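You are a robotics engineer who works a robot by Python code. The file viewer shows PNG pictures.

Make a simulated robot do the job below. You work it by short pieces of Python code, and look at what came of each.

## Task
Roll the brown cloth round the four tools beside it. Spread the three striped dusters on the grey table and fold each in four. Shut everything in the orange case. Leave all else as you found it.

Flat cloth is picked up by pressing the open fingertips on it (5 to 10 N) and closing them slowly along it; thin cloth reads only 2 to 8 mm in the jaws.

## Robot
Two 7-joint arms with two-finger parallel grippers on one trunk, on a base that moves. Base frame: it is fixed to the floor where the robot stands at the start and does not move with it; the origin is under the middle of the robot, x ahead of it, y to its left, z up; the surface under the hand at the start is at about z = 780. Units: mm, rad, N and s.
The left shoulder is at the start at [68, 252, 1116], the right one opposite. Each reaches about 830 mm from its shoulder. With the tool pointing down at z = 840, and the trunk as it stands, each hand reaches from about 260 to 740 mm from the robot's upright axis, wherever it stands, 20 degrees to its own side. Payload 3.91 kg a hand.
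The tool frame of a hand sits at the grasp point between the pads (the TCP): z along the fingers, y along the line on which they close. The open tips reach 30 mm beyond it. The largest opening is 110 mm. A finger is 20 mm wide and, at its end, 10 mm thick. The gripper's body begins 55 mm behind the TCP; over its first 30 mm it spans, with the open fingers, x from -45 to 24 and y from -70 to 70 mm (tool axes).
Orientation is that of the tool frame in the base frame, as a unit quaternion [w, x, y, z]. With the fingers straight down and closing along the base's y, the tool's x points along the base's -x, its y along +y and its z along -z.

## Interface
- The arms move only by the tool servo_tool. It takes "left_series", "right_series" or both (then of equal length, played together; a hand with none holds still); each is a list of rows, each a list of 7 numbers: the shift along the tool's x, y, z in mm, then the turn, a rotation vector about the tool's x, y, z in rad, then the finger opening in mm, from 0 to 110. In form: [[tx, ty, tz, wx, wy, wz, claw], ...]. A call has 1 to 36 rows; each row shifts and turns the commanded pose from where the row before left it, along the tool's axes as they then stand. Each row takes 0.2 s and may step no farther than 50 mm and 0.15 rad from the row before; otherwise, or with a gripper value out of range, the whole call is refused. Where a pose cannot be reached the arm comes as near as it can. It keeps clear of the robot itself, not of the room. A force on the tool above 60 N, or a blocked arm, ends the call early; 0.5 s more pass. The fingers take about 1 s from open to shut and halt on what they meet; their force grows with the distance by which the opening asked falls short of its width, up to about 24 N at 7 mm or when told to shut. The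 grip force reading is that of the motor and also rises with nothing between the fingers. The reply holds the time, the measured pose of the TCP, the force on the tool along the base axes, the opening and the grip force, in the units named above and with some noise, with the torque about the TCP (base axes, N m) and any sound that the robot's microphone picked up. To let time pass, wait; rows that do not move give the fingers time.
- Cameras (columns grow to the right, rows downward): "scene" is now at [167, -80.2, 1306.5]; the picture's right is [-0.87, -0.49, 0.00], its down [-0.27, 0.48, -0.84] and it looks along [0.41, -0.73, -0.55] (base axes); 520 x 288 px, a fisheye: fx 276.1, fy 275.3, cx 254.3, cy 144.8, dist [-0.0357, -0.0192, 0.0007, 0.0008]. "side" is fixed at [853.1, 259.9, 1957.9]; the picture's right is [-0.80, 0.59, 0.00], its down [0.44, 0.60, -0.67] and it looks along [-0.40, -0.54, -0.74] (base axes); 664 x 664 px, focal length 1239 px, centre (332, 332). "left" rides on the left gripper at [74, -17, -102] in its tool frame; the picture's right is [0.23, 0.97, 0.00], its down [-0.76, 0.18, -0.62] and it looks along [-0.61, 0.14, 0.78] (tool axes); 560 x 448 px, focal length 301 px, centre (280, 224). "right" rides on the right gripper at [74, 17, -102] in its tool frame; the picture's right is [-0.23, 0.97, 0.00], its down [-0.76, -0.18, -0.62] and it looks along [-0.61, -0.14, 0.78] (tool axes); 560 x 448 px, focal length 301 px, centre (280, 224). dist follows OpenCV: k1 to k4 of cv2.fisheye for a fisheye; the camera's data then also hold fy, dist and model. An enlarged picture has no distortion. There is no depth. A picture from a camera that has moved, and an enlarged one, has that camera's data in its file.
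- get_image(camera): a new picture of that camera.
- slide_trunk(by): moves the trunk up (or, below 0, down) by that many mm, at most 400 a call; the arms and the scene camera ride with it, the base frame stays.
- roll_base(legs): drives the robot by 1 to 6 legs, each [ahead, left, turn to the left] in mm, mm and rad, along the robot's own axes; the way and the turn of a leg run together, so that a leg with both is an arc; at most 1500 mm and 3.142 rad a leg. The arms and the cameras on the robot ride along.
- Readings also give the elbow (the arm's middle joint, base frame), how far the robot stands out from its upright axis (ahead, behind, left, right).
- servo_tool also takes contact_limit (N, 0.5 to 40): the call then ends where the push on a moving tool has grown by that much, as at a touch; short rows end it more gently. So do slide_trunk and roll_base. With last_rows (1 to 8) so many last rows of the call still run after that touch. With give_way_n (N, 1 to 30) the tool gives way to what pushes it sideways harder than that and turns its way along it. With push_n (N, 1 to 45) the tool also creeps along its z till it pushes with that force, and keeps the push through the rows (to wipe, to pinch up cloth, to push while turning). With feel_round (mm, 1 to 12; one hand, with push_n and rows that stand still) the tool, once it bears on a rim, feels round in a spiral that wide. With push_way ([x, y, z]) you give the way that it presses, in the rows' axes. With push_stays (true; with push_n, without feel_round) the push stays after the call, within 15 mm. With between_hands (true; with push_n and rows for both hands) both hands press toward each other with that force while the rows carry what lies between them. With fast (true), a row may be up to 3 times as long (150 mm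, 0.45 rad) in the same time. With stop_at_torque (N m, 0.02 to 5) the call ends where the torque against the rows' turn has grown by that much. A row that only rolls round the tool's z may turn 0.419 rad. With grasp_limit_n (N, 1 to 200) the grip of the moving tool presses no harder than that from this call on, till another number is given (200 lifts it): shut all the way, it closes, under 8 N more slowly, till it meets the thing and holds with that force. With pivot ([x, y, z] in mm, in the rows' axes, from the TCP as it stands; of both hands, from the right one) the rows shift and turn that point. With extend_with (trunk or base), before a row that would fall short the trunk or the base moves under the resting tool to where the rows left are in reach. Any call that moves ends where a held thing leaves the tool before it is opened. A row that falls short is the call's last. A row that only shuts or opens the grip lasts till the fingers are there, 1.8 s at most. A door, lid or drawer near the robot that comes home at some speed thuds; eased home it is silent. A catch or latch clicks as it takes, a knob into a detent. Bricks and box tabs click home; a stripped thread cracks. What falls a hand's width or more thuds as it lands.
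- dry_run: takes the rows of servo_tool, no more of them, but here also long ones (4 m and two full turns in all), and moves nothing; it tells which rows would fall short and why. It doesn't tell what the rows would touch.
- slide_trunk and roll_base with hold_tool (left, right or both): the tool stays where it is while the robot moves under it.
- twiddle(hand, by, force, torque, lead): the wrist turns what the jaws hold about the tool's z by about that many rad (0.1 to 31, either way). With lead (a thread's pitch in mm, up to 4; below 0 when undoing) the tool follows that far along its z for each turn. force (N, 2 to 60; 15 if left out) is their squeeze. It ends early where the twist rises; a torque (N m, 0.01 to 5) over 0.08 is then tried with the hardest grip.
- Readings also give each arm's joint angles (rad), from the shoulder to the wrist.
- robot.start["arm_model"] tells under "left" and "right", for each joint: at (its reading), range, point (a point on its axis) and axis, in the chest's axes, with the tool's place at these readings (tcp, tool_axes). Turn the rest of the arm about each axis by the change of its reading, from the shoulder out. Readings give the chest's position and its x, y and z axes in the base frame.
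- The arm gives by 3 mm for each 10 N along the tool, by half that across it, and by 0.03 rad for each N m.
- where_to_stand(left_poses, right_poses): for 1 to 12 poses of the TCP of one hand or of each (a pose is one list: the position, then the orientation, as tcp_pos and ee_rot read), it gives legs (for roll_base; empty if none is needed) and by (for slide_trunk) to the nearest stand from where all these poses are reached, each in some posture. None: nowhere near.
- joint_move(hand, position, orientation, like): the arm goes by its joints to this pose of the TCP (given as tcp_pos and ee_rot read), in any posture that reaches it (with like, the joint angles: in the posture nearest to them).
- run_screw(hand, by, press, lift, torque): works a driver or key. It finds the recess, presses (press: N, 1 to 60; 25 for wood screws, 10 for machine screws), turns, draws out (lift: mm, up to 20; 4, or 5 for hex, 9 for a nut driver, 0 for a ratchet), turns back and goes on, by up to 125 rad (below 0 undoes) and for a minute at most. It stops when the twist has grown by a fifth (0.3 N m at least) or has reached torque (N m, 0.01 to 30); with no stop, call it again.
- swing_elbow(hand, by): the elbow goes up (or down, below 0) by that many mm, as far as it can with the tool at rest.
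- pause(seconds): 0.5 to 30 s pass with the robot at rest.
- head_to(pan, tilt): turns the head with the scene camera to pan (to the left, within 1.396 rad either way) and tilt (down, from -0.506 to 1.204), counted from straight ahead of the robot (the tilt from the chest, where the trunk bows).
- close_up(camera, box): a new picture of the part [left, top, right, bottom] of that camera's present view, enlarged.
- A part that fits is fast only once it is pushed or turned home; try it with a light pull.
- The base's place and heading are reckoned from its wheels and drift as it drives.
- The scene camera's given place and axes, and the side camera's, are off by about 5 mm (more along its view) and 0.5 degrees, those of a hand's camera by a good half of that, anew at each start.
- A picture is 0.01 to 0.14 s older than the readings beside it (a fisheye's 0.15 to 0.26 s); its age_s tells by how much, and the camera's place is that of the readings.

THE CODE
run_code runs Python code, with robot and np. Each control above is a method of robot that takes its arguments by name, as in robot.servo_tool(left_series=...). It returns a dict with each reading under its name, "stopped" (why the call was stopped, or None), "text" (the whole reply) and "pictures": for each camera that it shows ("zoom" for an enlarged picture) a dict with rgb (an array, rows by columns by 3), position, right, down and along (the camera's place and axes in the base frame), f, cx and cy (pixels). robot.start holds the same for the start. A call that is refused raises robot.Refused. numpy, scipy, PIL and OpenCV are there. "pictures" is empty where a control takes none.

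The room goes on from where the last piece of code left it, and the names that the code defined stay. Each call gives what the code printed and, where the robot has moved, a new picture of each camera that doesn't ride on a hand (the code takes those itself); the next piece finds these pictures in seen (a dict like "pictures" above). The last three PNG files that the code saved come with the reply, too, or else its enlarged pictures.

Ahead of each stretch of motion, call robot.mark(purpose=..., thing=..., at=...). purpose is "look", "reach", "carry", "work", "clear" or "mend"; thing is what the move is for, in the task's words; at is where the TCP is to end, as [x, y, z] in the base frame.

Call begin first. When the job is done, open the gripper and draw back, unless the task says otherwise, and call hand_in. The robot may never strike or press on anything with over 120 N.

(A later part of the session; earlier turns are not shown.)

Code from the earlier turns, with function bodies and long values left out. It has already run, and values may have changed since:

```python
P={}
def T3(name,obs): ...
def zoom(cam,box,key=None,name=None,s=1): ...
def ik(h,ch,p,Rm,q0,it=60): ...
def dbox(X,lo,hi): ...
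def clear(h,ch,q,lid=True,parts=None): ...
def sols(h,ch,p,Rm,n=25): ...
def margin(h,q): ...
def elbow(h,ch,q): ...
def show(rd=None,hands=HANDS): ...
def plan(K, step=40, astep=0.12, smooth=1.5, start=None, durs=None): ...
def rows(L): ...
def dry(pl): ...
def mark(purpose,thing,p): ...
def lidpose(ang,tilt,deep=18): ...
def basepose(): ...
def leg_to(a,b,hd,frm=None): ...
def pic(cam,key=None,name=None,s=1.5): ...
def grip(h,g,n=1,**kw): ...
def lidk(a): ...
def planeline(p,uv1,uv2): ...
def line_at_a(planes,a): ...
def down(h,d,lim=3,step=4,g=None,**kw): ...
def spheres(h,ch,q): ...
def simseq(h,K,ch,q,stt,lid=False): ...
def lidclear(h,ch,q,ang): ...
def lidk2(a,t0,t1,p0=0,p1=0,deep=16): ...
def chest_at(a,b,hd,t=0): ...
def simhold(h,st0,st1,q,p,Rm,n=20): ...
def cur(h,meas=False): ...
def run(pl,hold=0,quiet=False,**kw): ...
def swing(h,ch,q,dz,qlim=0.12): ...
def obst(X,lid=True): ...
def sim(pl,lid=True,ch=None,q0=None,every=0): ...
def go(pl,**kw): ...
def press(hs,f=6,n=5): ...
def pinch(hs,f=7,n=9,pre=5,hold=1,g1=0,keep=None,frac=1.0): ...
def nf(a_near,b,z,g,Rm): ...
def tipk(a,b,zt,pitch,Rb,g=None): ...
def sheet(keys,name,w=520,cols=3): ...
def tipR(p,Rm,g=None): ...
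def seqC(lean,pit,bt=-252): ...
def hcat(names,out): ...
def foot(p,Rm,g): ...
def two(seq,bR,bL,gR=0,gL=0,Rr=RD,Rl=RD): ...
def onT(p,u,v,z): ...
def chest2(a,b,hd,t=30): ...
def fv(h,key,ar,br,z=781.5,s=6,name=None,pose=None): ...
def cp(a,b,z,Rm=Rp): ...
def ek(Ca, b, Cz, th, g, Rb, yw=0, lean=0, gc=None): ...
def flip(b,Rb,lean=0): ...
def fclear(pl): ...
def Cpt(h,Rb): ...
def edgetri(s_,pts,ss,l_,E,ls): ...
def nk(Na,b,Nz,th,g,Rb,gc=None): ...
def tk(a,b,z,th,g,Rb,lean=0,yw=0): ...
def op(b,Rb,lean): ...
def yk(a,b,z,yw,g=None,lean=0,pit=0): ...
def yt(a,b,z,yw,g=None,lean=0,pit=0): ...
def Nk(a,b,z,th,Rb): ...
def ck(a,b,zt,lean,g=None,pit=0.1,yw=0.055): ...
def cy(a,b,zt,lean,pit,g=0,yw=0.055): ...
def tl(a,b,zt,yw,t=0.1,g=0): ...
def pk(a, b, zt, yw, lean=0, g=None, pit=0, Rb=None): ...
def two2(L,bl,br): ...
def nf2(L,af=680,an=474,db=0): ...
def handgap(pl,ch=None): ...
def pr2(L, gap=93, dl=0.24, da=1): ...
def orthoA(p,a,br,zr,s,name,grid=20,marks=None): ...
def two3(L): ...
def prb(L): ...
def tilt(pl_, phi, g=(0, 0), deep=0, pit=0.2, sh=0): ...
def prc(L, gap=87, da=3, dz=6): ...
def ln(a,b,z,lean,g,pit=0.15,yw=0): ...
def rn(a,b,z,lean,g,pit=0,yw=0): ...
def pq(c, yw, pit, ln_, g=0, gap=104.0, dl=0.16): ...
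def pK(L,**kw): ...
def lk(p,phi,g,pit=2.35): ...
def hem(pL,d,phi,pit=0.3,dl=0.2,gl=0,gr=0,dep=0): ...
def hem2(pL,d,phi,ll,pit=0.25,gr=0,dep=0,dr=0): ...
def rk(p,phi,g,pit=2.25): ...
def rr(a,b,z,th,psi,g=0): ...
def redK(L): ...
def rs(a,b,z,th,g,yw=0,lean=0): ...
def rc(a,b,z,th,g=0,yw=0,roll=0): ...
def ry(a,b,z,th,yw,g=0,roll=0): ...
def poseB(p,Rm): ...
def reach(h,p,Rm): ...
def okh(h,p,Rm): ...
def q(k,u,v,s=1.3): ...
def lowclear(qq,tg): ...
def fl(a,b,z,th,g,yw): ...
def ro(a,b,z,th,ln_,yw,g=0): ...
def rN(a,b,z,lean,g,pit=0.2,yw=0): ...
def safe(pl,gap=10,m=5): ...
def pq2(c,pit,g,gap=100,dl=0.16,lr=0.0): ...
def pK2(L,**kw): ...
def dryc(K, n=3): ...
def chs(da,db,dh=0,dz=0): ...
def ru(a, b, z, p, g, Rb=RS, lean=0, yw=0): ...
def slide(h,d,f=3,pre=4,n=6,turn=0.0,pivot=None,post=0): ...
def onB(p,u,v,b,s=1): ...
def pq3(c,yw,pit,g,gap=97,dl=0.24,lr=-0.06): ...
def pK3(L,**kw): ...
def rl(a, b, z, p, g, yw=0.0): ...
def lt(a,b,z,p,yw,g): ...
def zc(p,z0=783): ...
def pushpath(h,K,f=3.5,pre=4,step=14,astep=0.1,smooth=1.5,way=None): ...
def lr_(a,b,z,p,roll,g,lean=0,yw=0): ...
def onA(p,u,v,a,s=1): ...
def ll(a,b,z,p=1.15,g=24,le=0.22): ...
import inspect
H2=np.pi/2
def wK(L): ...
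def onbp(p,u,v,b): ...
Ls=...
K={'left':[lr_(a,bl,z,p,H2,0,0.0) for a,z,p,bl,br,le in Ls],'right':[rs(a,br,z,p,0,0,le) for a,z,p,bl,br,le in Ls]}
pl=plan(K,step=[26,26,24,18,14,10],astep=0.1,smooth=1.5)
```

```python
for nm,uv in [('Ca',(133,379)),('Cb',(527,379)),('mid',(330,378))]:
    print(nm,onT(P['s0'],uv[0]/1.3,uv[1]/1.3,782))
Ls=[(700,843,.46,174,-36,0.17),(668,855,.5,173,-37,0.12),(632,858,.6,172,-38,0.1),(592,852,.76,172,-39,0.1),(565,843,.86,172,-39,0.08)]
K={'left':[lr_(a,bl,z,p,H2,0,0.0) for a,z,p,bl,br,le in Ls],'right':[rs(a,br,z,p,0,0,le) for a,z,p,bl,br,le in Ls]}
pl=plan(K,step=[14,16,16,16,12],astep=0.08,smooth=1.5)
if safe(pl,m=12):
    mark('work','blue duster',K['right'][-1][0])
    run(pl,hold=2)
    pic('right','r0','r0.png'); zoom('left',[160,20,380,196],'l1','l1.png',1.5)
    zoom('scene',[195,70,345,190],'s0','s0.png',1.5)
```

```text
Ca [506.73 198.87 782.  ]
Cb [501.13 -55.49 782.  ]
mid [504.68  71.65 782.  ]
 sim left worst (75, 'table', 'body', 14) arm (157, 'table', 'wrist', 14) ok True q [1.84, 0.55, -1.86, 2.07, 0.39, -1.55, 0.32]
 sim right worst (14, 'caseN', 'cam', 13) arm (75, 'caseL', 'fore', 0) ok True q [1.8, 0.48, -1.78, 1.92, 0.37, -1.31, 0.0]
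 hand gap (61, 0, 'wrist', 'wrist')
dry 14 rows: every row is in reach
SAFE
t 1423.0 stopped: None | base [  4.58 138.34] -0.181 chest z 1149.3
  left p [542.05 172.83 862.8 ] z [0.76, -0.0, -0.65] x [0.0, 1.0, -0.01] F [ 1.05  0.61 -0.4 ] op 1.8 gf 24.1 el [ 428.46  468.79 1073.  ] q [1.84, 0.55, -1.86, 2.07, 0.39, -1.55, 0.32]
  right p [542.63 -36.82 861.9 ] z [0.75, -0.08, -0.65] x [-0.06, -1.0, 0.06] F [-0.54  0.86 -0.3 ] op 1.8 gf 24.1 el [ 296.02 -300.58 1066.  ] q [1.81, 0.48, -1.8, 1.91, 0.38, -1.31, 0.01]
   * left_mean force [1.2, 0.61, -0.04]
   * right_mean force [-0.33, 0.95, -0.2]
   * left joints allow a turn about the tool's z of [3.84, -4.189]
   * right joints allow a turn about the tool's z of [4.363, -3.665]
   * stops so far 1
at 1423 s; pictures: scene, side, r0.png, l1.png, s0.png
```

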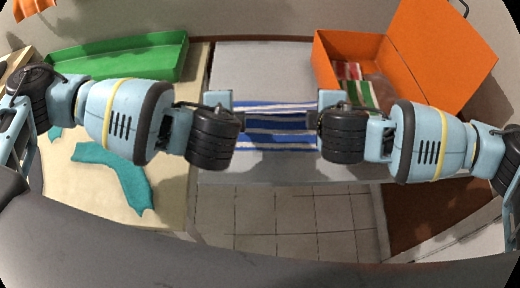

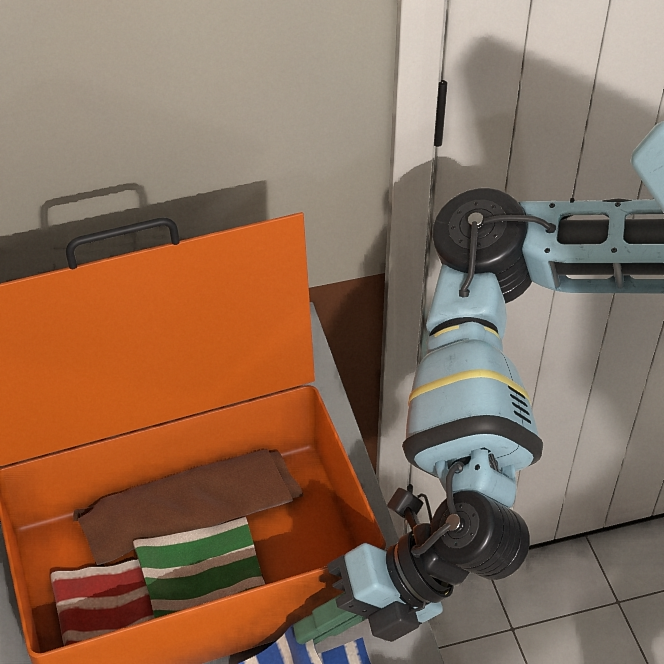

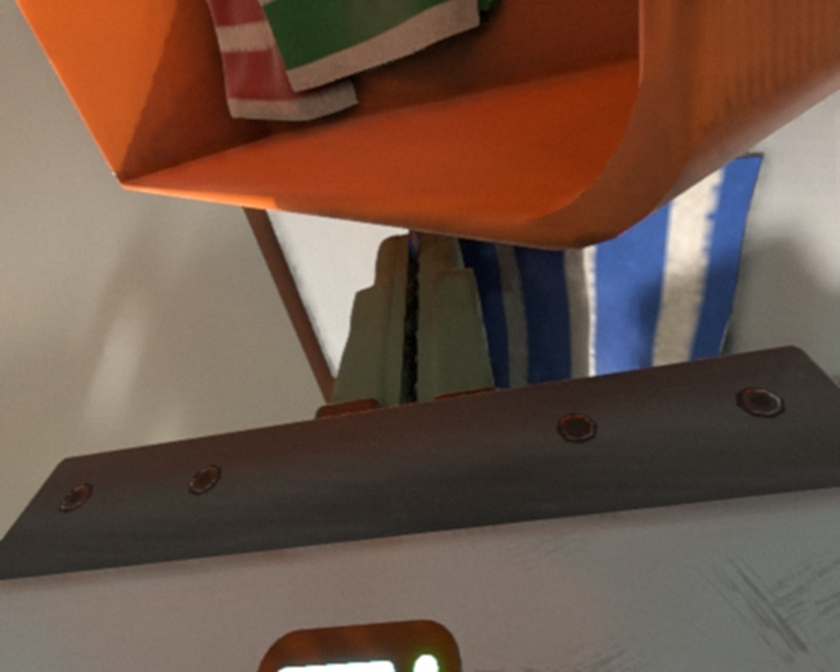

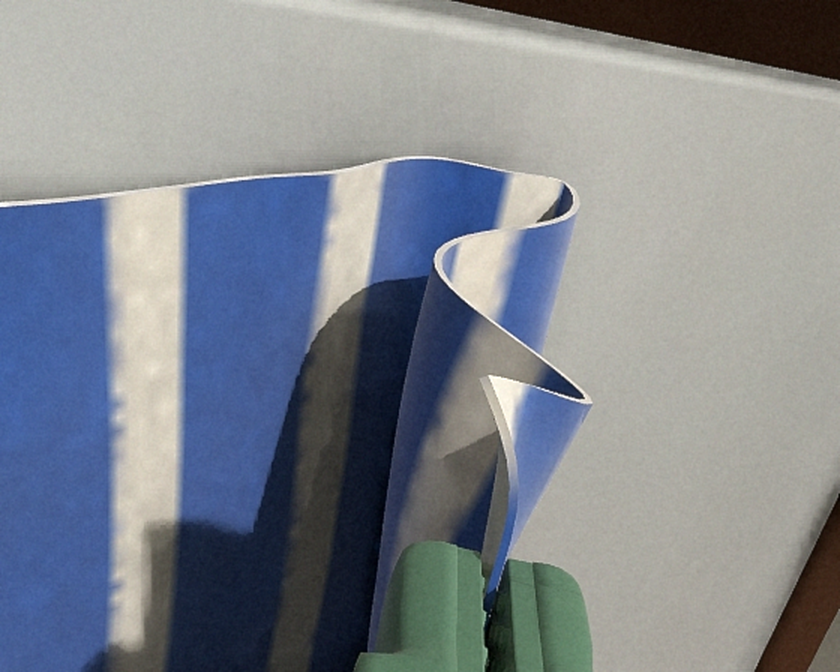

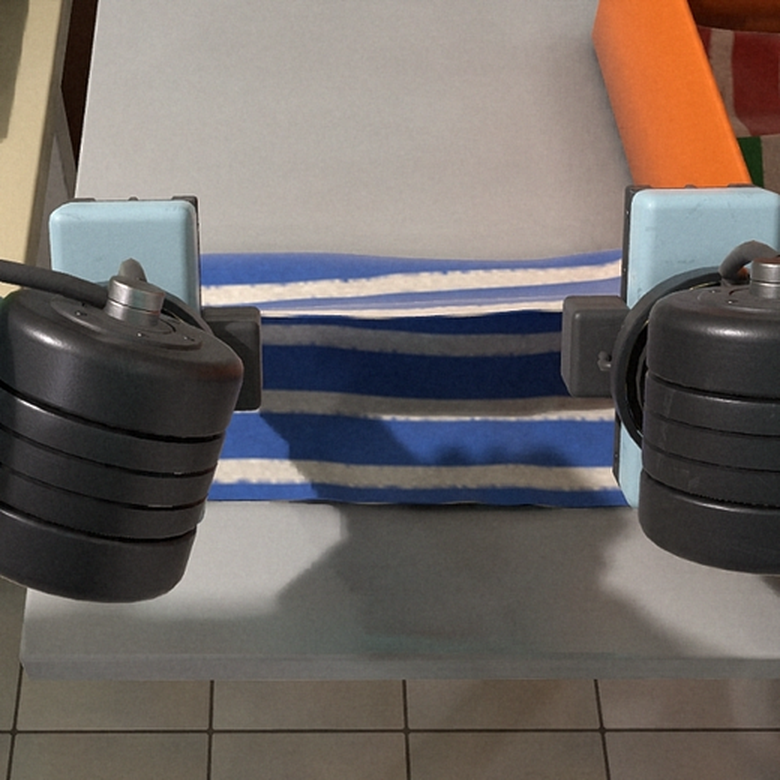

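```python
Ls=[(535,837,.93,172,-39,0.05),(508,826,.98,172,-40,0.0)]
K={'left':[lr_(a,bl,z,p,H2,0,0.0) for a,z,p,bl,br,le in Ls],'right':[rs(a,br,z,p,0,0,le) for a,z,p,bl,br,le in Ls]}
pl=plan(K,step=[12,10],astep=0.08,smooth=1.5)
if safe(pl,m=12):
    mark('work','blue duster',K['right'][-1][0])
    run(pl,hold=2)
    zoom('right',[220,70,420,230],'r1','r1.png',1.5); zoom('left',[190,40,350,168],'l1','l1.png',1.5)
    zoom('scene',[205,90,330,170],'s1','s1.png',1.7)
```

```text
sim left worst (52, 'table', 'body', 8) arm (126, 'cream', 'fore', 8) ok True q [1.74, 0.48, -1.97, 2.19, 0.16, -1.77, 0.46]
 sim right worst (14, 'caseN', 'cam', 0) arm (79, 'caseN', 'wrist', 0) ok True q [1.71, 0.58, -1.88, 2.12, 0.06, -1.34, 0.15]
 hand gap (91, 0, 'wrist', 'wrist')
dry 8 rows: every row is in reach
SAFE
t 1425.1 stopped: None | base [  4.58 138.34] -0.181 chest z 1148.9
  left p [483.55 171.69 843.  ] z [0.83, -0.0, -0.56] x [0.0, 1.0, -0.0] F [1.52 0.79 0.3 ] op 1.8 gf 23.2 el [ 425.26  449.06 1042.1 ] q [1.75, 0.49, -1.96, 2.19, 0.17, -1.76, 0.46]
  right p [482.98 -40.01 841.9 ] z [0.83, 0.0, -0.56] x [0.0, -1.0, -0.0] F [-0.41  0.81 -0.3 ] op 1.8 gf 23.8 el [ 267.24 -328.73 1039.9 ] q [1.72, 0.58, -1.89, 2.12, 0.06, -1.34, 0.16]
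   * left_mean force [1.67, 0.35, 0.15]
   * right_mean force [-0.26, 0.84, -0.34]
   * left joints allow a turn about the tool's z of [4.189, -4.014]
   * right joints allow a turn about the tool's z of [4.363, -3.84]
   * stops so far 1
at 1425 s; pictures: scene, side, r1.png, l1.png, s1.png
```

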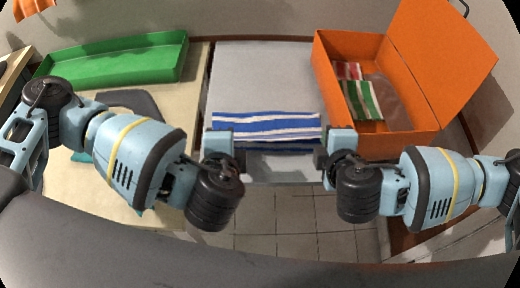

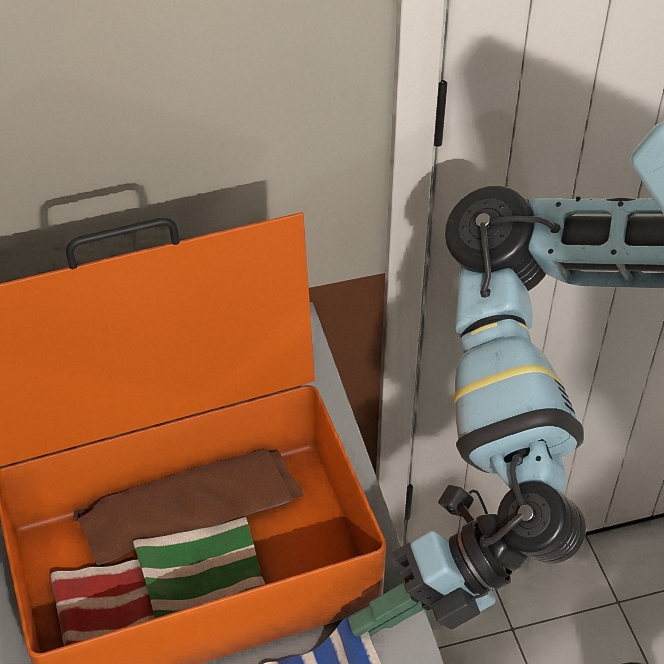

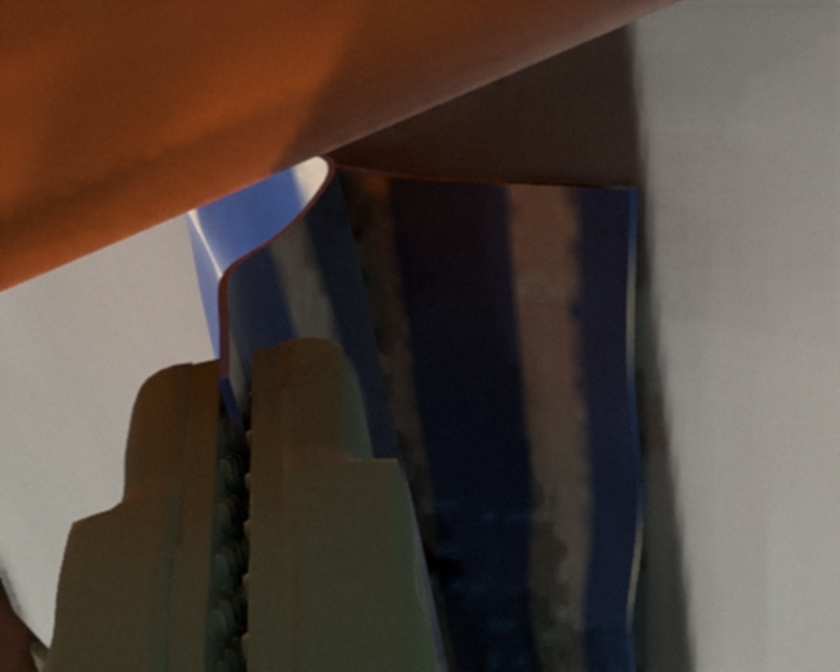

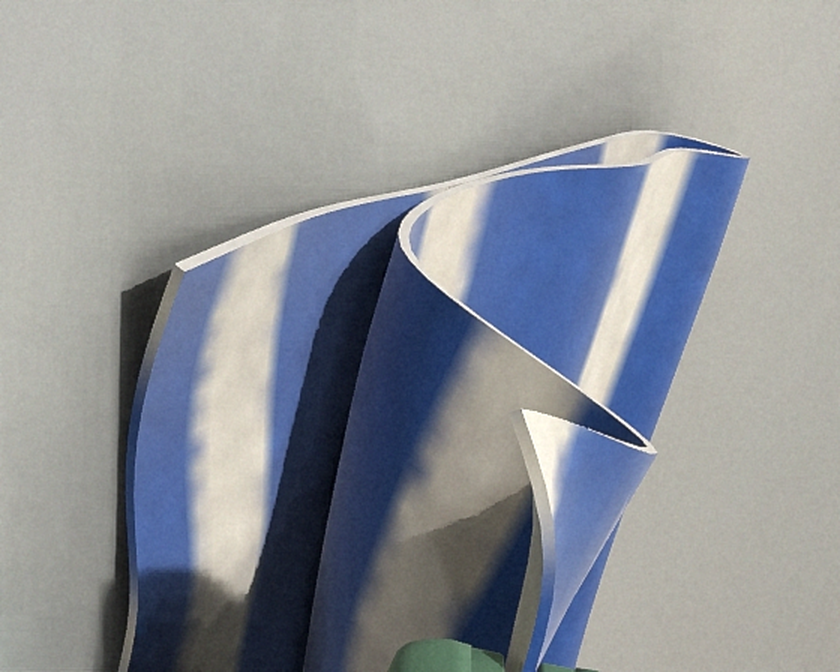

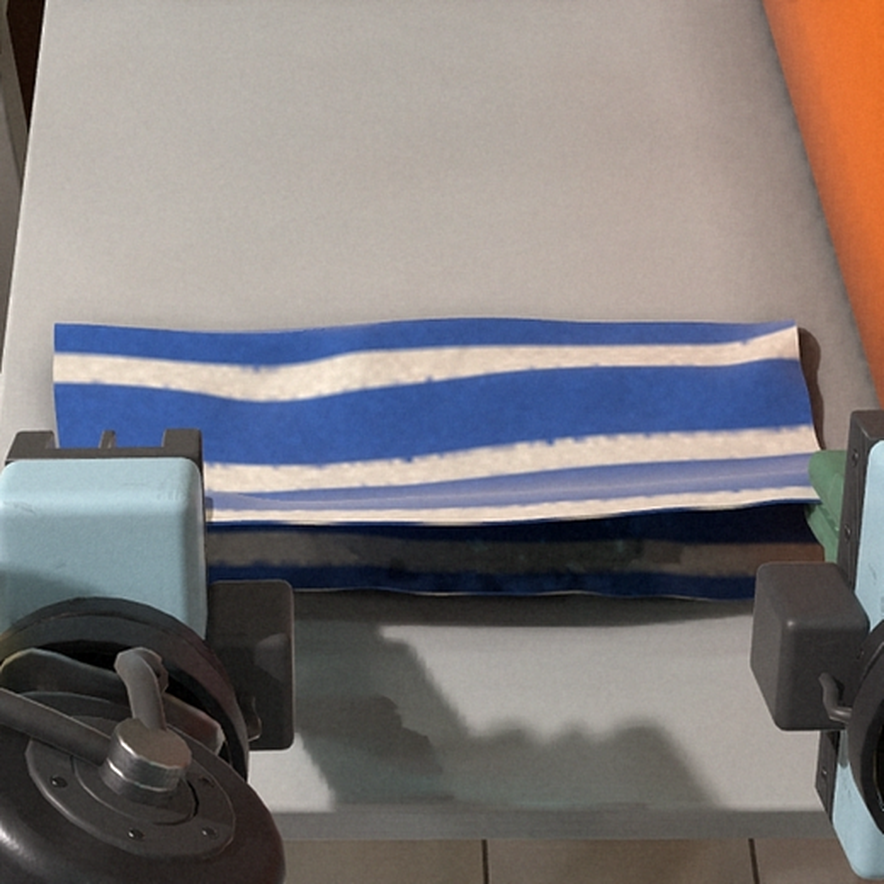

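```python
T3('fold',[q('l1',748,157,1.5),q('s1',54,323,1.7)])
T3('W4 far',[q('l1',698,151,1.5),q('s1',54,352,1.7)])
T3('W4 near',[q('l1',655,158,1.5),q('s1',54,382,1.7)])
for nm,uv,z in [('edge mid',(400,591),782),('edge r',(700,599),782),('fold mid',(480,320),788),('fold r',(797,322),790),('W4n mid',(480,378),788),('W3f mid',(480,450),786),('W3f r',(800,427),786),('W3f l',(210,463),786)]:
    print(nm,onT(P['s1'],uv[0]/1.7,uv[1]/1.7,z))
print('Ca',onT(P['l1'],180/1.5,267/1.5,782),onT(P['l1'],180/1.5,267/1.5,787))
print('Cb',onT(P['r1'],634/1.5,189/1.5,782))
for uv in [(500,178),(440,188),(403,235),(440,287),(480,320),(590,395),(655,452),(570,425),(523,410)]:
    print(uv,onbp(P['l1'],uv[0]/1.5,uv[1]/1.5,203))
```

```text
fold [610.25 206.76 792.6 ] [1. 1.]
W4 far [600.09 206.75 789.6 ] [1.3 1.3]
W4 near [587.23 206.25 789.7 ] [1.7 1.7]
edge mid [504.96  90.   782.  ]
edge r [499.85  -5.81 782.  ]
fold mid [611.43  58.17 788.  ]
fold r [606.46 -51.58 790.  ]
W4n mid [585.91  59.73 788.  ]
W3f mid [557.12  61.37 786.  ]
W3f r [564.27 -46.97 786.  ]
W3f l [553.78 151.46 786.  ]
Ca [511.02 198.61 782.  ] [505.15 200.88 787.  ]
Cb [486.59 -59.67 782.  ]
(500, 178) [569.04 203.   780.19]
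(440, 188) [554.68 203.   781.21]
(403, 235) [533.24 203.   791.55]
(440, 287) [523.17 203.   803.34]
(480, 320) [519.33 203.   810.63]
(590, 395) [513.47 203.   826.28]
(655, 452) [507.7  203.   836.08]
(570, 425) [505.1  203.   829.29]
(523, 410) [503.67 203.   825.51]
at 1425 s; pictures: none, as the robot has not moved
```

```python
Ls=[(528,870,.85,172,-39,0.0),(588,908,.55,173,-37,0.0),(650,900,.38,174,-36,0),(692,870,.36,174,-36,0.08),(715,840,.42,174,-36,0.18),(715,836,.42,174,-36,0.2),(688,851,.42,174,-37,0.2),(650,855,.45,173,-38,0.2),(607,849,.5,172,-39,0.2),(574,833,.52,172,-40,0.2)]
K={'left':[lr_(a,bl,z,p+(0.15 if i>7 else 0),H2,0,0.0) for i,(a,z,p,bl,br,le) in enumerate(Ls)],'right':[rs(a,br,z,p,0,0,le) for a,z,p,bl,br,le in Ls]}
pl=plan(K,step=[26,26,24,18,14,5,14,16,16,12],astep=0.1,smooth=1.5)
print(len(pl['left']))
if safe(pl,m=12):
    mark('mend','blue duster',K['right'][-1][0])
    run(pl,hold=2)
    pic('right','r0','r0.png'); zoom('left',[120,10,380,218],'l1','l1.png',1.5)
    zoom('scene',[195,70,345,190],'s0','s0.png',1.5)
```

```text
28
 sim left worst (53, 'table', 'body', 0) arm (126, 'cream', 'fore', 0) ok True q [1.84, 0.57, -1.77, 1.98, 0.62, -1.45, 0.18]
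 sim right worst (27, 'caseN', 'body', 1) arm (92, 'caseN', 'fore', 27) ok True q [1.99, 0.31, -1.87, 1.66, 0.92, -1.31, -0.17]
 hand gap (63, 16, 'wrist', 'wrist')
dry 27 rows: every row is in reach
SAFE
t 1431.2 stopped: None | base [  4.58 138.34] -0.181 chest z 1149.8
  left p [555.28 172.08 857.  ] z [0.62, 0.0, -0.78] x [-0.0, 1.0, 0.0] F [ 0.62  1.2  -0.1 ] op 1.8 gf 24.1 el [ 425.43  473.95 1069.9 ] q [1.81, 0.57, -1.74, 1.98, 0.61, -1.46, 0.16]
  right p [559.3  -34.23 859.3 ] z [0.49, -0.19, -0.85] x [-0.09, -0.98, 0.16] F [-0.49  0.45 -0.3 ] op 1.8 gf 24.3 el [ 327.21 -258.78 1110.  ] q [1.96, 0.33, -1.84, 1.67, 0.9, -1.32, -0.18]
   * left_mean force [0.97, 0.6, -0.18]
   * right_mean force [-0.34, 0.63, -0.34]
   * left joints allow a turn about the tool's z of [3.665, -4.189]
   * right joints allow a turn about the tool's z of [4.363, -3.142]
   * stops so far 1
at 1431 s; pictures: scene, side, r0.png, l1.png, s0.png
```

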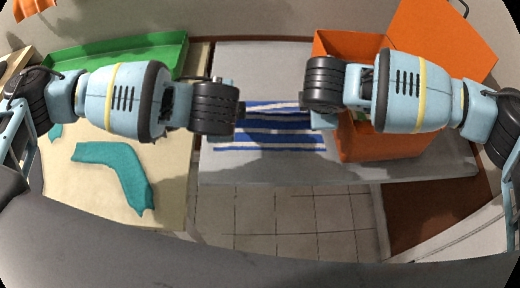

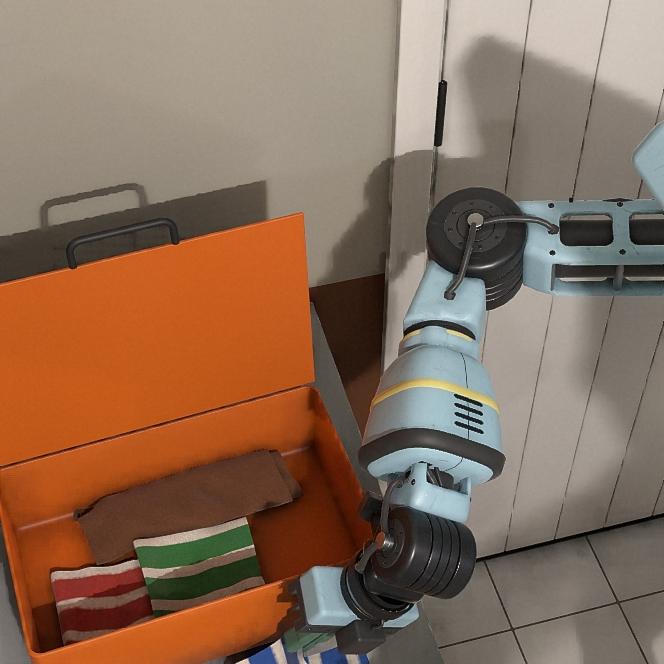

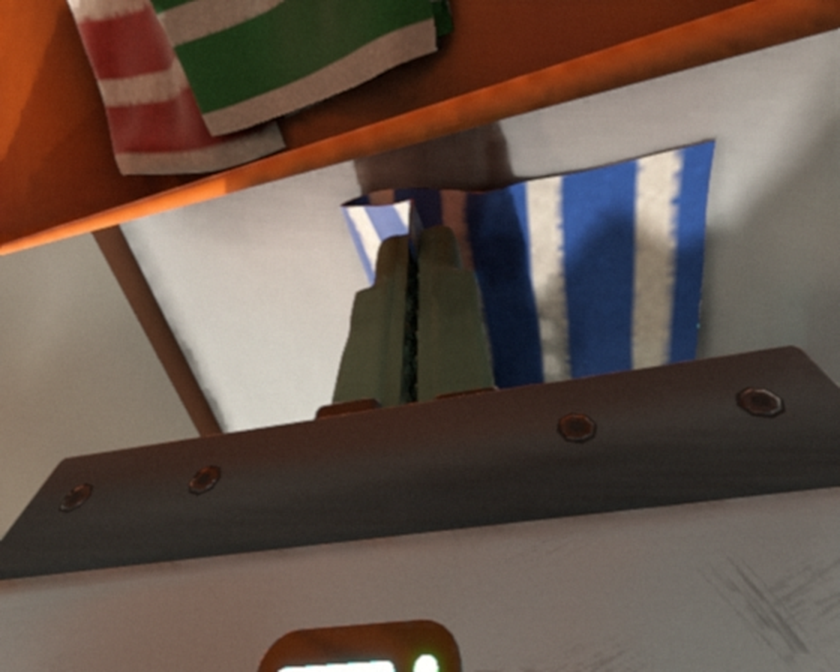

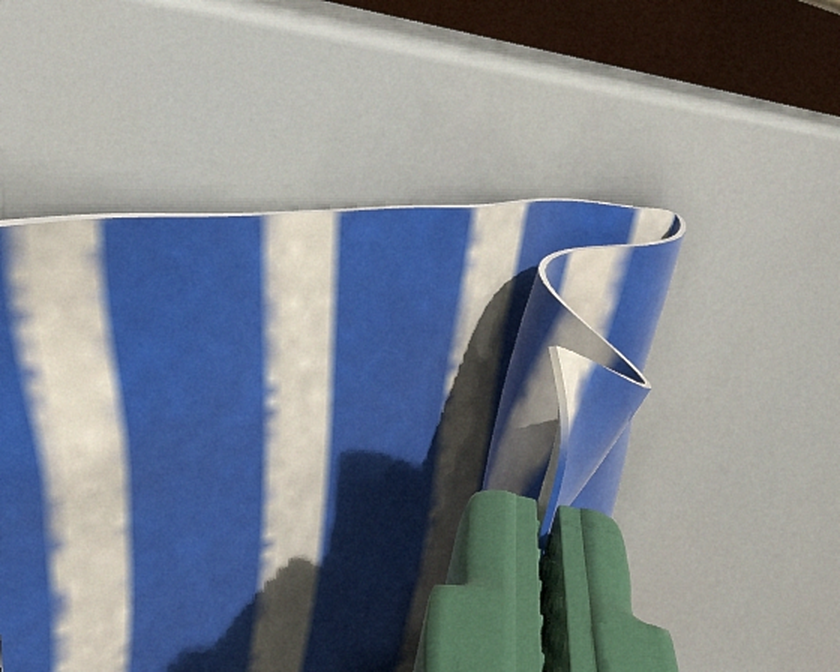

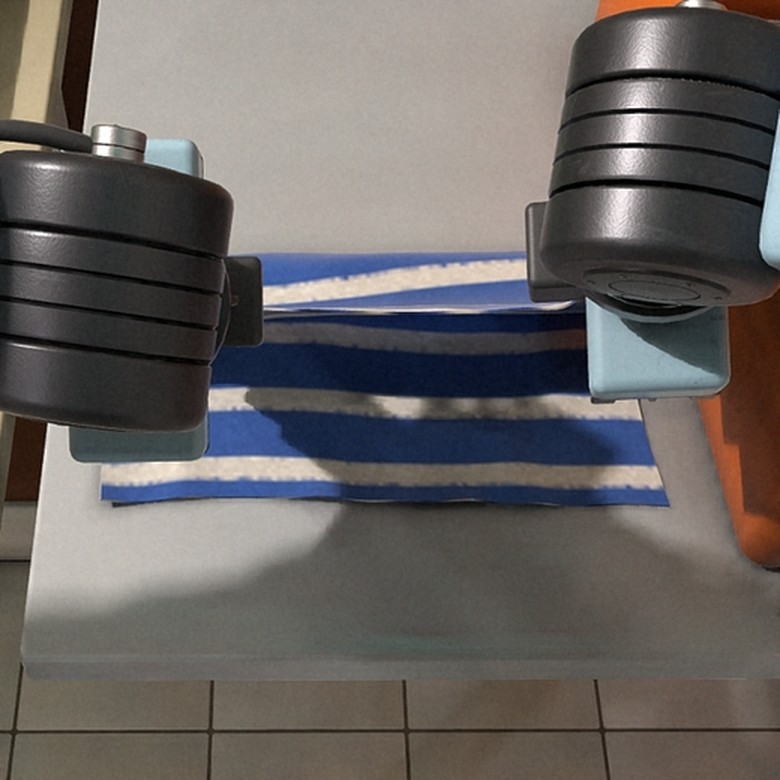

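```python
for nm,uv,z in [('Ca',(102,499),785),('Cb',(669,505),782),('mid',(400,500),782),('fold l',(270,253),790),('fold r',(520,252),790),('W3f l',(270,287),795),('W3f r',(520,260),797),('W3n l',(270,305),795),('W3n r',(520,279),797)]:
    print(nm,onT(P['s0'],uv[0]/1.5,uv[1]/1.5,z))
for uv in [(105,215),(262,213),(338,210),(472,205),(528,200),(638,207),(675,215),(684,228),(632,246),(570,252),(541,268),(565,310),(610,350),(648,386),(590,362),(552,348)]:
    print(uv,onbp(P['l1'],uv[0]/1.5,uv[1]/1.5,204))
for uv in [(714,141),(683,150),(637,160),(563,175),(527,182),(467,192),(441,190),(343,207),(365,207),(392,205),(410,200)]:
    print(uv,onbp(P['r0'],uv[0]/1.5,uv[1]/1.5,-50))
```

```text
Ca [506.44 197.54 785.  ]
Cb [499.56 -55.61 782.  ]
mid [504.83  64.47 782.  ]
fold l [645.8  121.34 790.  ]
fold r [643.71  -3.51 790.  ]
W3f l [619.41 121.46 795.  ]
W3f r [632.26  -1.31 797.  ]
W3n l [608.12 121.56 795.  ]
W3n r [620.09   0.02 797.  ]
(105, 215) [527.97 204.   789.72]
(262, 213) [552.41 204.   785.68]
(338, 210) [567.31 204.   782.29]
(472, 205) [599.63 204.   775.07]
(528, 200) [617.77 204.   769.41]
(638, 207) [649.82 204.   768.86]
(675, 215) [657.63 204.   772.96]
(684, 228) [651.25 204.   781.85]
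(632, 246) [623.22 204.   794.46]
(570, 252) [603.63 204.   798.73]
(541, 268) [590.39 204.   806.63]
(565, 310) [581.1  204.   823.49]
(610, 350) [577.58 204.   837.25]
(648, 386) [574.38 204.   848.11]
(590, 362) [570.96 204.   840.41]
(552, 348) [568.23 204.   835.73]
(714, 141) [497.84 -50.   729.53]
(683, 150) [507.3 -50.  739.6]
(637, 160) [522.13 -50.   747.74]
(563, 175) [547.6  -50.   759.28]
(527, 182) [560.88 -50.   764.63]
(467, 192) [585.91 -50.   770.82]
(441, 190) [605.38 -50.   760.25]
(343, 207) [657.88 -50.   773.53]
(365, 207) [638.42 -50.   778.8 ]
(392, 205) [620.42 -50.   780.52]
(410, 200) [614.28 -50.   774.26]
at 1431 s; pictures: none, as the robot has not moved
```

```python
K={'left':[lr_(551,171,816,.72,H2,0),lr_(535,170,805,.76,H2,0),lr_(526,170,799,.78,H2,0)],
   'right':[rs(546,-41,818,.54,0,0,.2),rs(525,-42,806,.56,0,0,.2),rs(515,-42,800,.58,0,0,.2)]}
pl=plan(K,step=[12,10,6],astep=0.1,smooth=1.5)
if safe(pl,m=12):
    mark('work','blue duster',K['right'][-1][0])
    run(pl,hold=2)
    zoom('right',[180,40,440,248],'r1','r1.png',1.5); zoom('left',[160,20,400,212],'l1','l1.png',1.5)
    zoom('scene',[195,70,345,190],'s0','s0.png',1.5)
```

```text
sim left worst (40, 'table', 'body', 9) arm (129, 'cream', 'fore', 9) ok True q [1.71, 0.53, -1.84, 2.08, 0.35, -1.58, 0.34]
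 sim right worst (21, 'caseL', 'cam', 5) arm (84, 'caseL', 'fore', 7) ok True q [1.9, 0.38, -1.92, 1.89, 0.71, -1.39, 0.04]
 hand gap (68, 4, 'wrist', 'wrist')
dry 9 rows: every row is in reach
SAFE
t 1433.9 stopped: None | base [  4.58 138.34] -0.181 chest z 1148.1
  left p [505.6  170.22 819.6 ] z [0.7, 0.0, -0.71] x [-0.0, 1.0, 0.0] F [1.21 1.32 0.2 ] op 1.8 gf 23.9 el [ 420.83  463.53 1037.1 ] q [1.72, 0.53, -1.85, 2.08, 0.36, -1.58, 0.34]
  right p [498.75 -35.63 824.9 ] z [0.54, -0.2, -0.82] x [-0.11, -0.98, 0.17] F [-0.72  0.48 -0.6 ] op 1.8 gf 23.9 el [ 316.41 -275.4  1090.1 ] q [1.91, 0.38, -1.92, 1.89, 0.72, -1.39, 0.04]
   * left_mean force [1.62, 0.82, 0.06]
   * right_mean force [-0.36, 0.68, -0.37]
   * left joints allow a turn about the tool's z of [4.014, -4.014]
   * right joints allow a turn about the tool's z of [4.363, -3.491]
   * stops so far 1
at 1434 s; pictures: scene, side, r1.png, l1.png, s0.png
```

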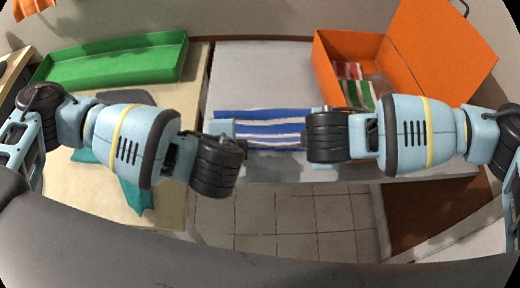

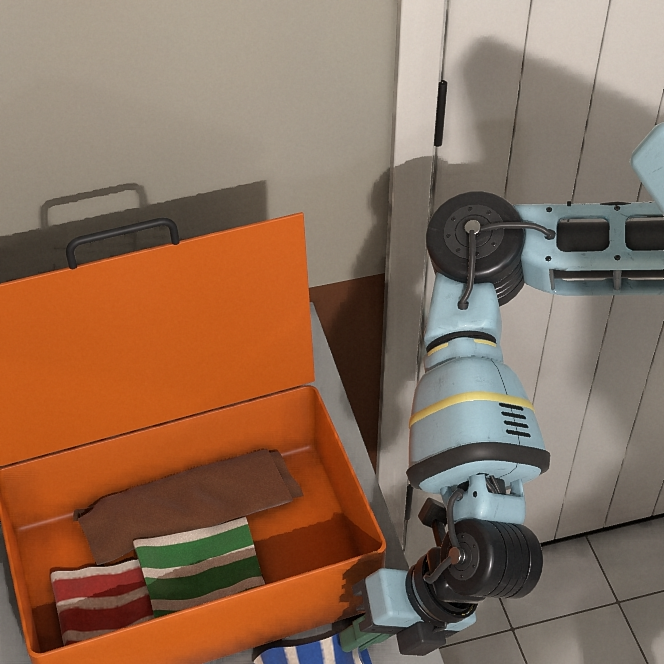

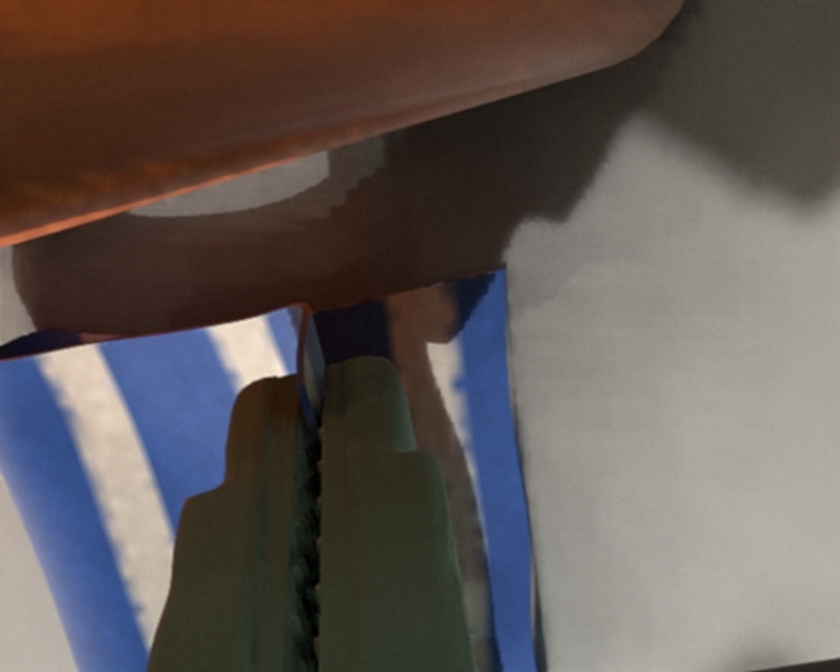

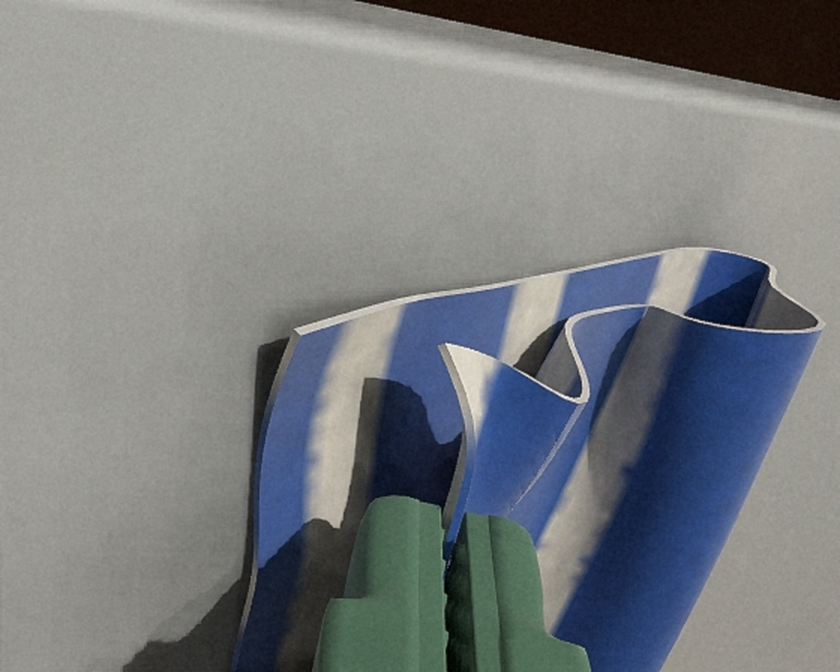

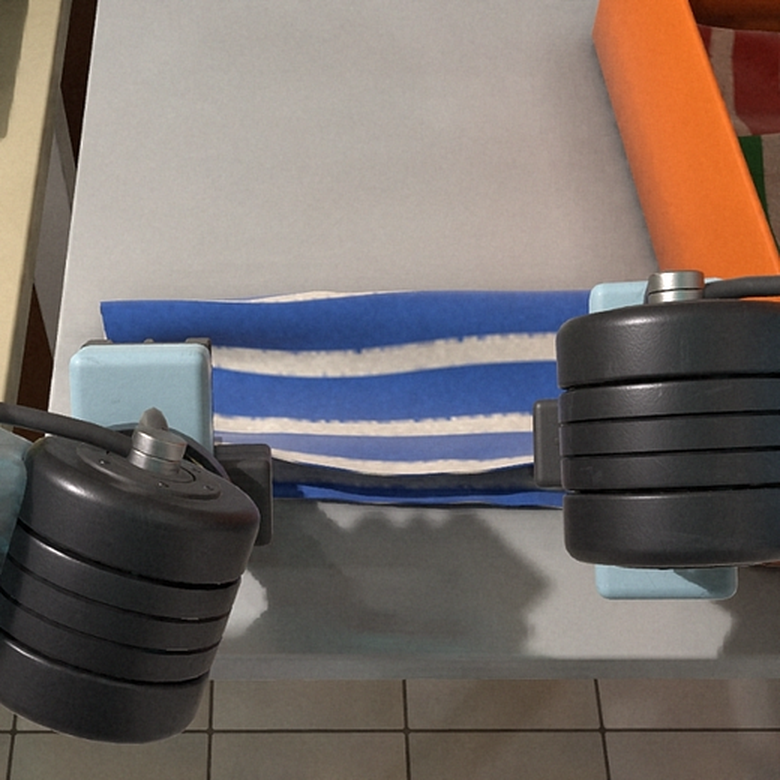

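```python
K={'left':[lr_(516,170,796,.8,H2,0)],'right':[rs(509,-42,798,.58,0,0,.2)]}
pl=plan(K,step=[5],astep=0.1,smooth=1.0)
K2={'left':[lr_(515,170,799,.8,H2,14),lr_(515,170,799,.8,H2,14),lr_(500,170,803,.78,H2,15),lr_(484,168,818,.72,H2,18),lr_(482,160,850,.6,H2,30)],
    'right':[rs(508,-42,800,.58,14,0,.2),rs(508,-42,800,.58,14,0,.2),rs(495,-42,806,.56,15,0,.2),rs(480,-40,820,.56,18,0,.2),rs(455,-30,850,.6,26,0,.16)]}
st={h:(pl[h][-1][0],pl[h][-1][1],14) for h in pl}
pl2=plan(K2,step=[5,5,8,12,20],astep=0.1,smooth=1.2,start=st,durs=[2,1.5,0,0,0])
pl3={h:pl[h]+pl2[h][1:] for h in pl}
if safe(pl3,m=12):
    mark('work','blue duster',K['right'][-1][0])
    run(pl,hold=1,quiet=True)
    mark('clear','blue duster',K2['right'][-1][0])
    pl2=plan(K2,step=[5,5,8,12,20],astep=0.1,smooth=1.2,start=st,durs=[2,1.5,0,0,0])
    run(pl2,hold=1)
    pic('right','r0','r0.png'); pic('left','l0','l0.png')
    zoom('scene',[195,70,345,190],'s0','s0.png',1.5)
```

```text
sim left worst (38, 'table', 'body', 1) arm (123, 'cream', 'fore', 4) ok True q [1.78, 0.53, -1.69, 2.22, 0.68, -1.7, 0.3]
 sim right worst (31, 'caseN', 'cam', 0) arm (85, 'caseN', 'fore', 0) ok True q [1.97, 0.44, -1.89, 2.17, 0.74, -1.54, 0.16]
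 hand gap (53, 15, 'wrist', 'wrist')
dry 15 rows: every row is in reach
SAFE
t 1438.4 stopped: None | base [  4.58 138.34] -0.181 chest z 1149.3
  left p [464.4  160.13 874.9 ] z [0.57, 0.0, -0.82] x [0.0, 1.0, 0.0] F [0.33 1.09 0.1 ] op 30.8 gf 0.0 el [ 427.86  458.82 1060.9 ] q [1.78, 0.52, -1.69, 2.22, 0.67, -1.7, 0.3]
  right p [439.02 -24.83 874.7 ] z [0.56, -0.17, -0.81] x [-0.09, -0.99, 0.14] F [-0.46  0.36 -0.3 ] op 26.9 gf 0.1 el [ 311.03 -289.42 1111.9 ] q [1.97, 0.43, -1.89, 2.17, 0.74, -1.54, 0.16]
   * left joints allow a turn about the tool's z of [4.014, -4.014]
   * right joints allow a turn about the tool's z of [4.363, -3.665]
   * stops so far 1
at 1438 s; pictures: scene, side, r0.png, l0.png, s0.png
```

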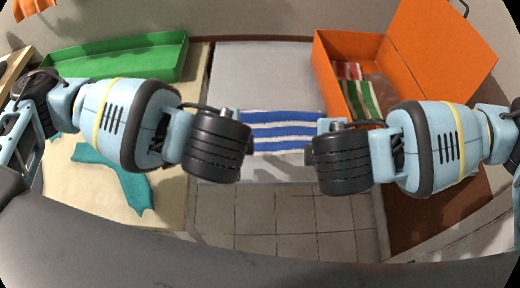

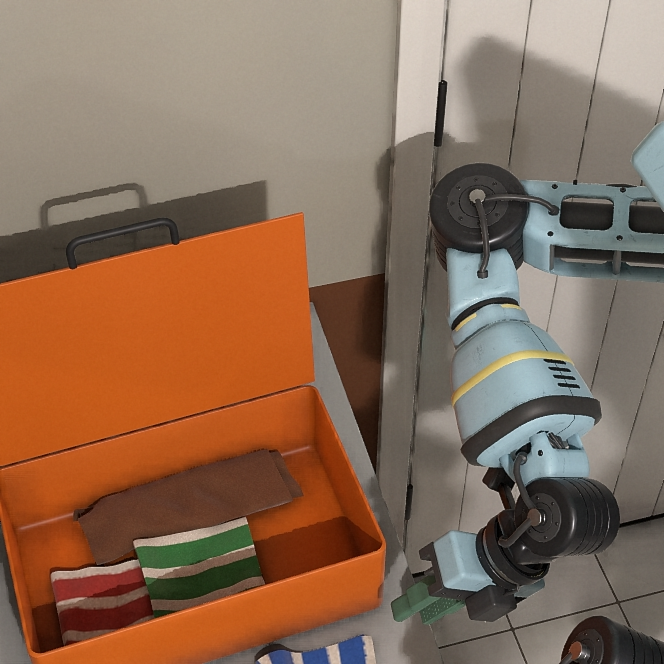

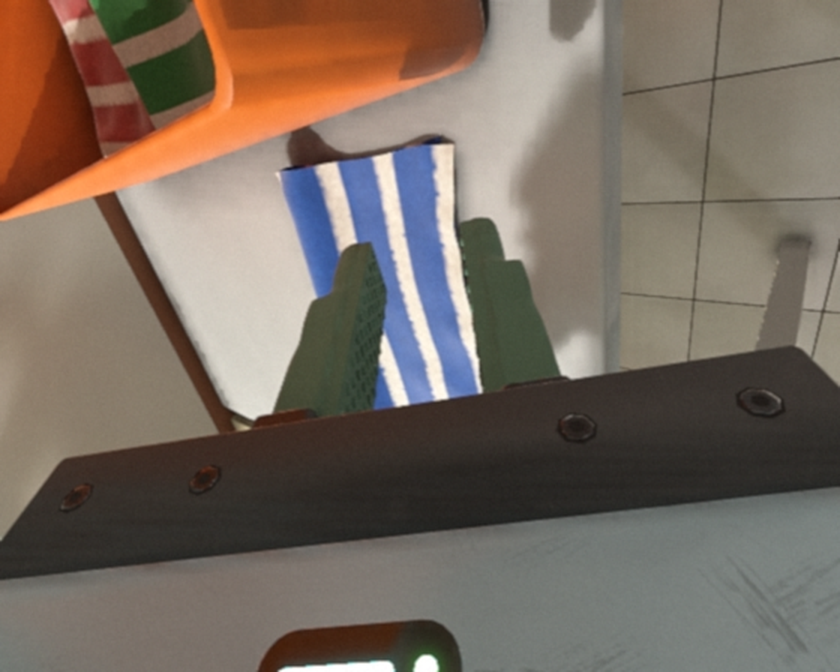

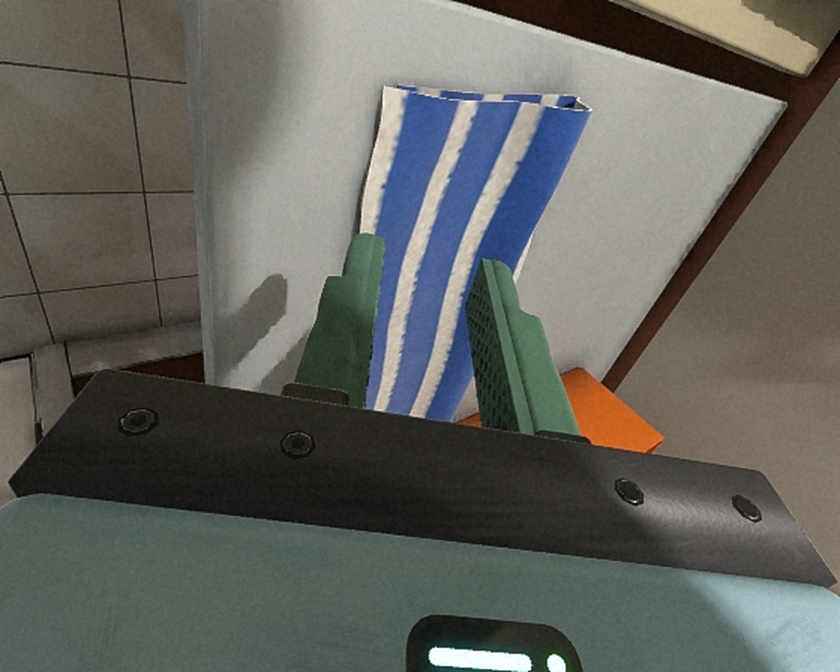

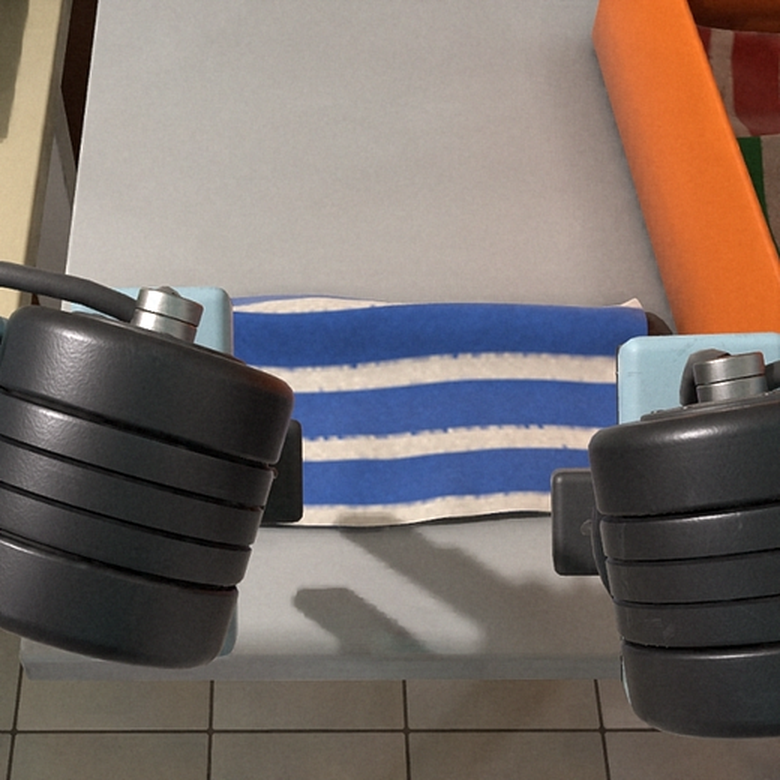

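```python
zoom('left',[240,30,410,166],'l1','l1.png',1.5); zoom('right',[170,60,320,180],'r1','r1.png',1.5)
for nm,uv,z in [('edge',(320,525),784),('edge',(400,524),784),('edge',(480,513),784),('edge',(550,512),784),('fold',(300,297),788),('fold',(480,303),795),('fold',(636,298),790)]:
    print(nm,onT(P['s0'],uv[0]/1.5,uv[1]/1.5,z))
print('Wa',onT(P['l0'],384/1.5,87/1.5,787),'Ca',onT(P['l0'],399/1.5,85/1.5,785),'foldL',onT(P['l0'],577/1.5,97/1.5,786))
print('Wb',onT(P['r0'],454/1.5,144/1.5,786),'foldR',onT(P['r0'],280/1.5,173/1.5,795))
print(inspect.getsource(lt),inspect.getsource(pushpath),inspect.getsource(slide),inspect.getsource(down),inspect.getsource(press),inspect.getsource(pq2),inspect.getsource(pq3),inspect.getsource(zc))
```

```text
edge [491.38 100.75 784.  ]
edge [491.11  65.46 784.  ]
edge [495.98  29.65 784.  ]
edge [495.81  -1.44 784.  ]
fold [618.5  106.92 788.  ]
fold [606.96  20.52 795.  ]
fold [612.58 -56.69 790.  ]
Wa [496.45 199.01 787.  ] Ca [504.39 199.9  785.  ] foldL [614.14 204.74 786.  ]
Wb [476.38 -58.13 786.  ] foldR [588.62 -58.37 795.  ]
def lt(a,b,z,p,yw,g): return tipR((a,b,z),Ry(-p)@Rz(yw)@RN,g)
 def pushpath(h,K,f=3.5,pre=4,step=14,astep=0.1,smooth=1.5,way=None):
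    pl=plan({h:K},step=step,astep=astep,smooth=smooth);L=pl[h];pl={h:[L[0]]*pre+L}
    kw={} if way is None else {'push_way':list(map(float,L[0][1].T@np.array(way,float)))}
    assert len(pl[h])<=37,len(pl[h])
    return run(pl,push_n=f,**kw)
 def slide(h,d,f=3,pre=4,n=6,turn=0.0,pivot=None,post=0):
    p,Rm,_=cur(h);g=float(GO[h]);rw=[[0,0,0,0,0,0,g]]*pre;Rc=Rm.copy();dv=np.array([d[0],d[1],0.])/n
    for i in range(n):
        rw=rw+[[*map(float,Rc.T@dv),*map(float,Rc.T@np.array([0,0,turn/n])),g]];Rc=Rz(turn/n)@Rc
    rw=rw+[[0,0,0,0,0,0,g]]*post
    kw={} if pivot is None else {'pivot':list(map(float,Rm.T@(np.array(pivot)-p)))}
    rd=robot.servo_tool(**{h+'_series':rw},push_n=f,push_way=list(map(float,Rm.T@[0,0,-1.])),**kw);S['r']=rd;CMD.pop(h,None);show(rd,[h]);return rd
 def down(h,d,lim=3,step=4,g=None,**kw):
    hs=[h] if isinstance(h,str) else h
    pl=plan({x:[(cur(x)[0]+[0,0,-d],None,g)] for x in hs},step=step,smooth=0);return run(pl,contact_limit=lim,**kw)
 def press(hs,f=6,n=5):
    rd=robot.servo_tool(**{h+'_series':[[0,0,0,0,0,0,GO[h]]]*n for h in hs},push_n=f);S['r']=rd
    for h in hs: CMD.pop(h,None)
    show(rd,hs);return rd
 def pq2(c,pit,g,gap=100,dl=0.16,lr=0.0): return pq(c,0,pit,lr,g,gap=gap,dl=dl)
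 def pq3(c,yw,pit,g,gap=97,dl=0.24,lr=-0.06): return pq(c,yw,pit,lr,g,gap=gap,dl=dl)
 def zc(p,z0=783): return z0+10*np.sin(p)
at 1438 s; pictures: l1.png, r1.png
```

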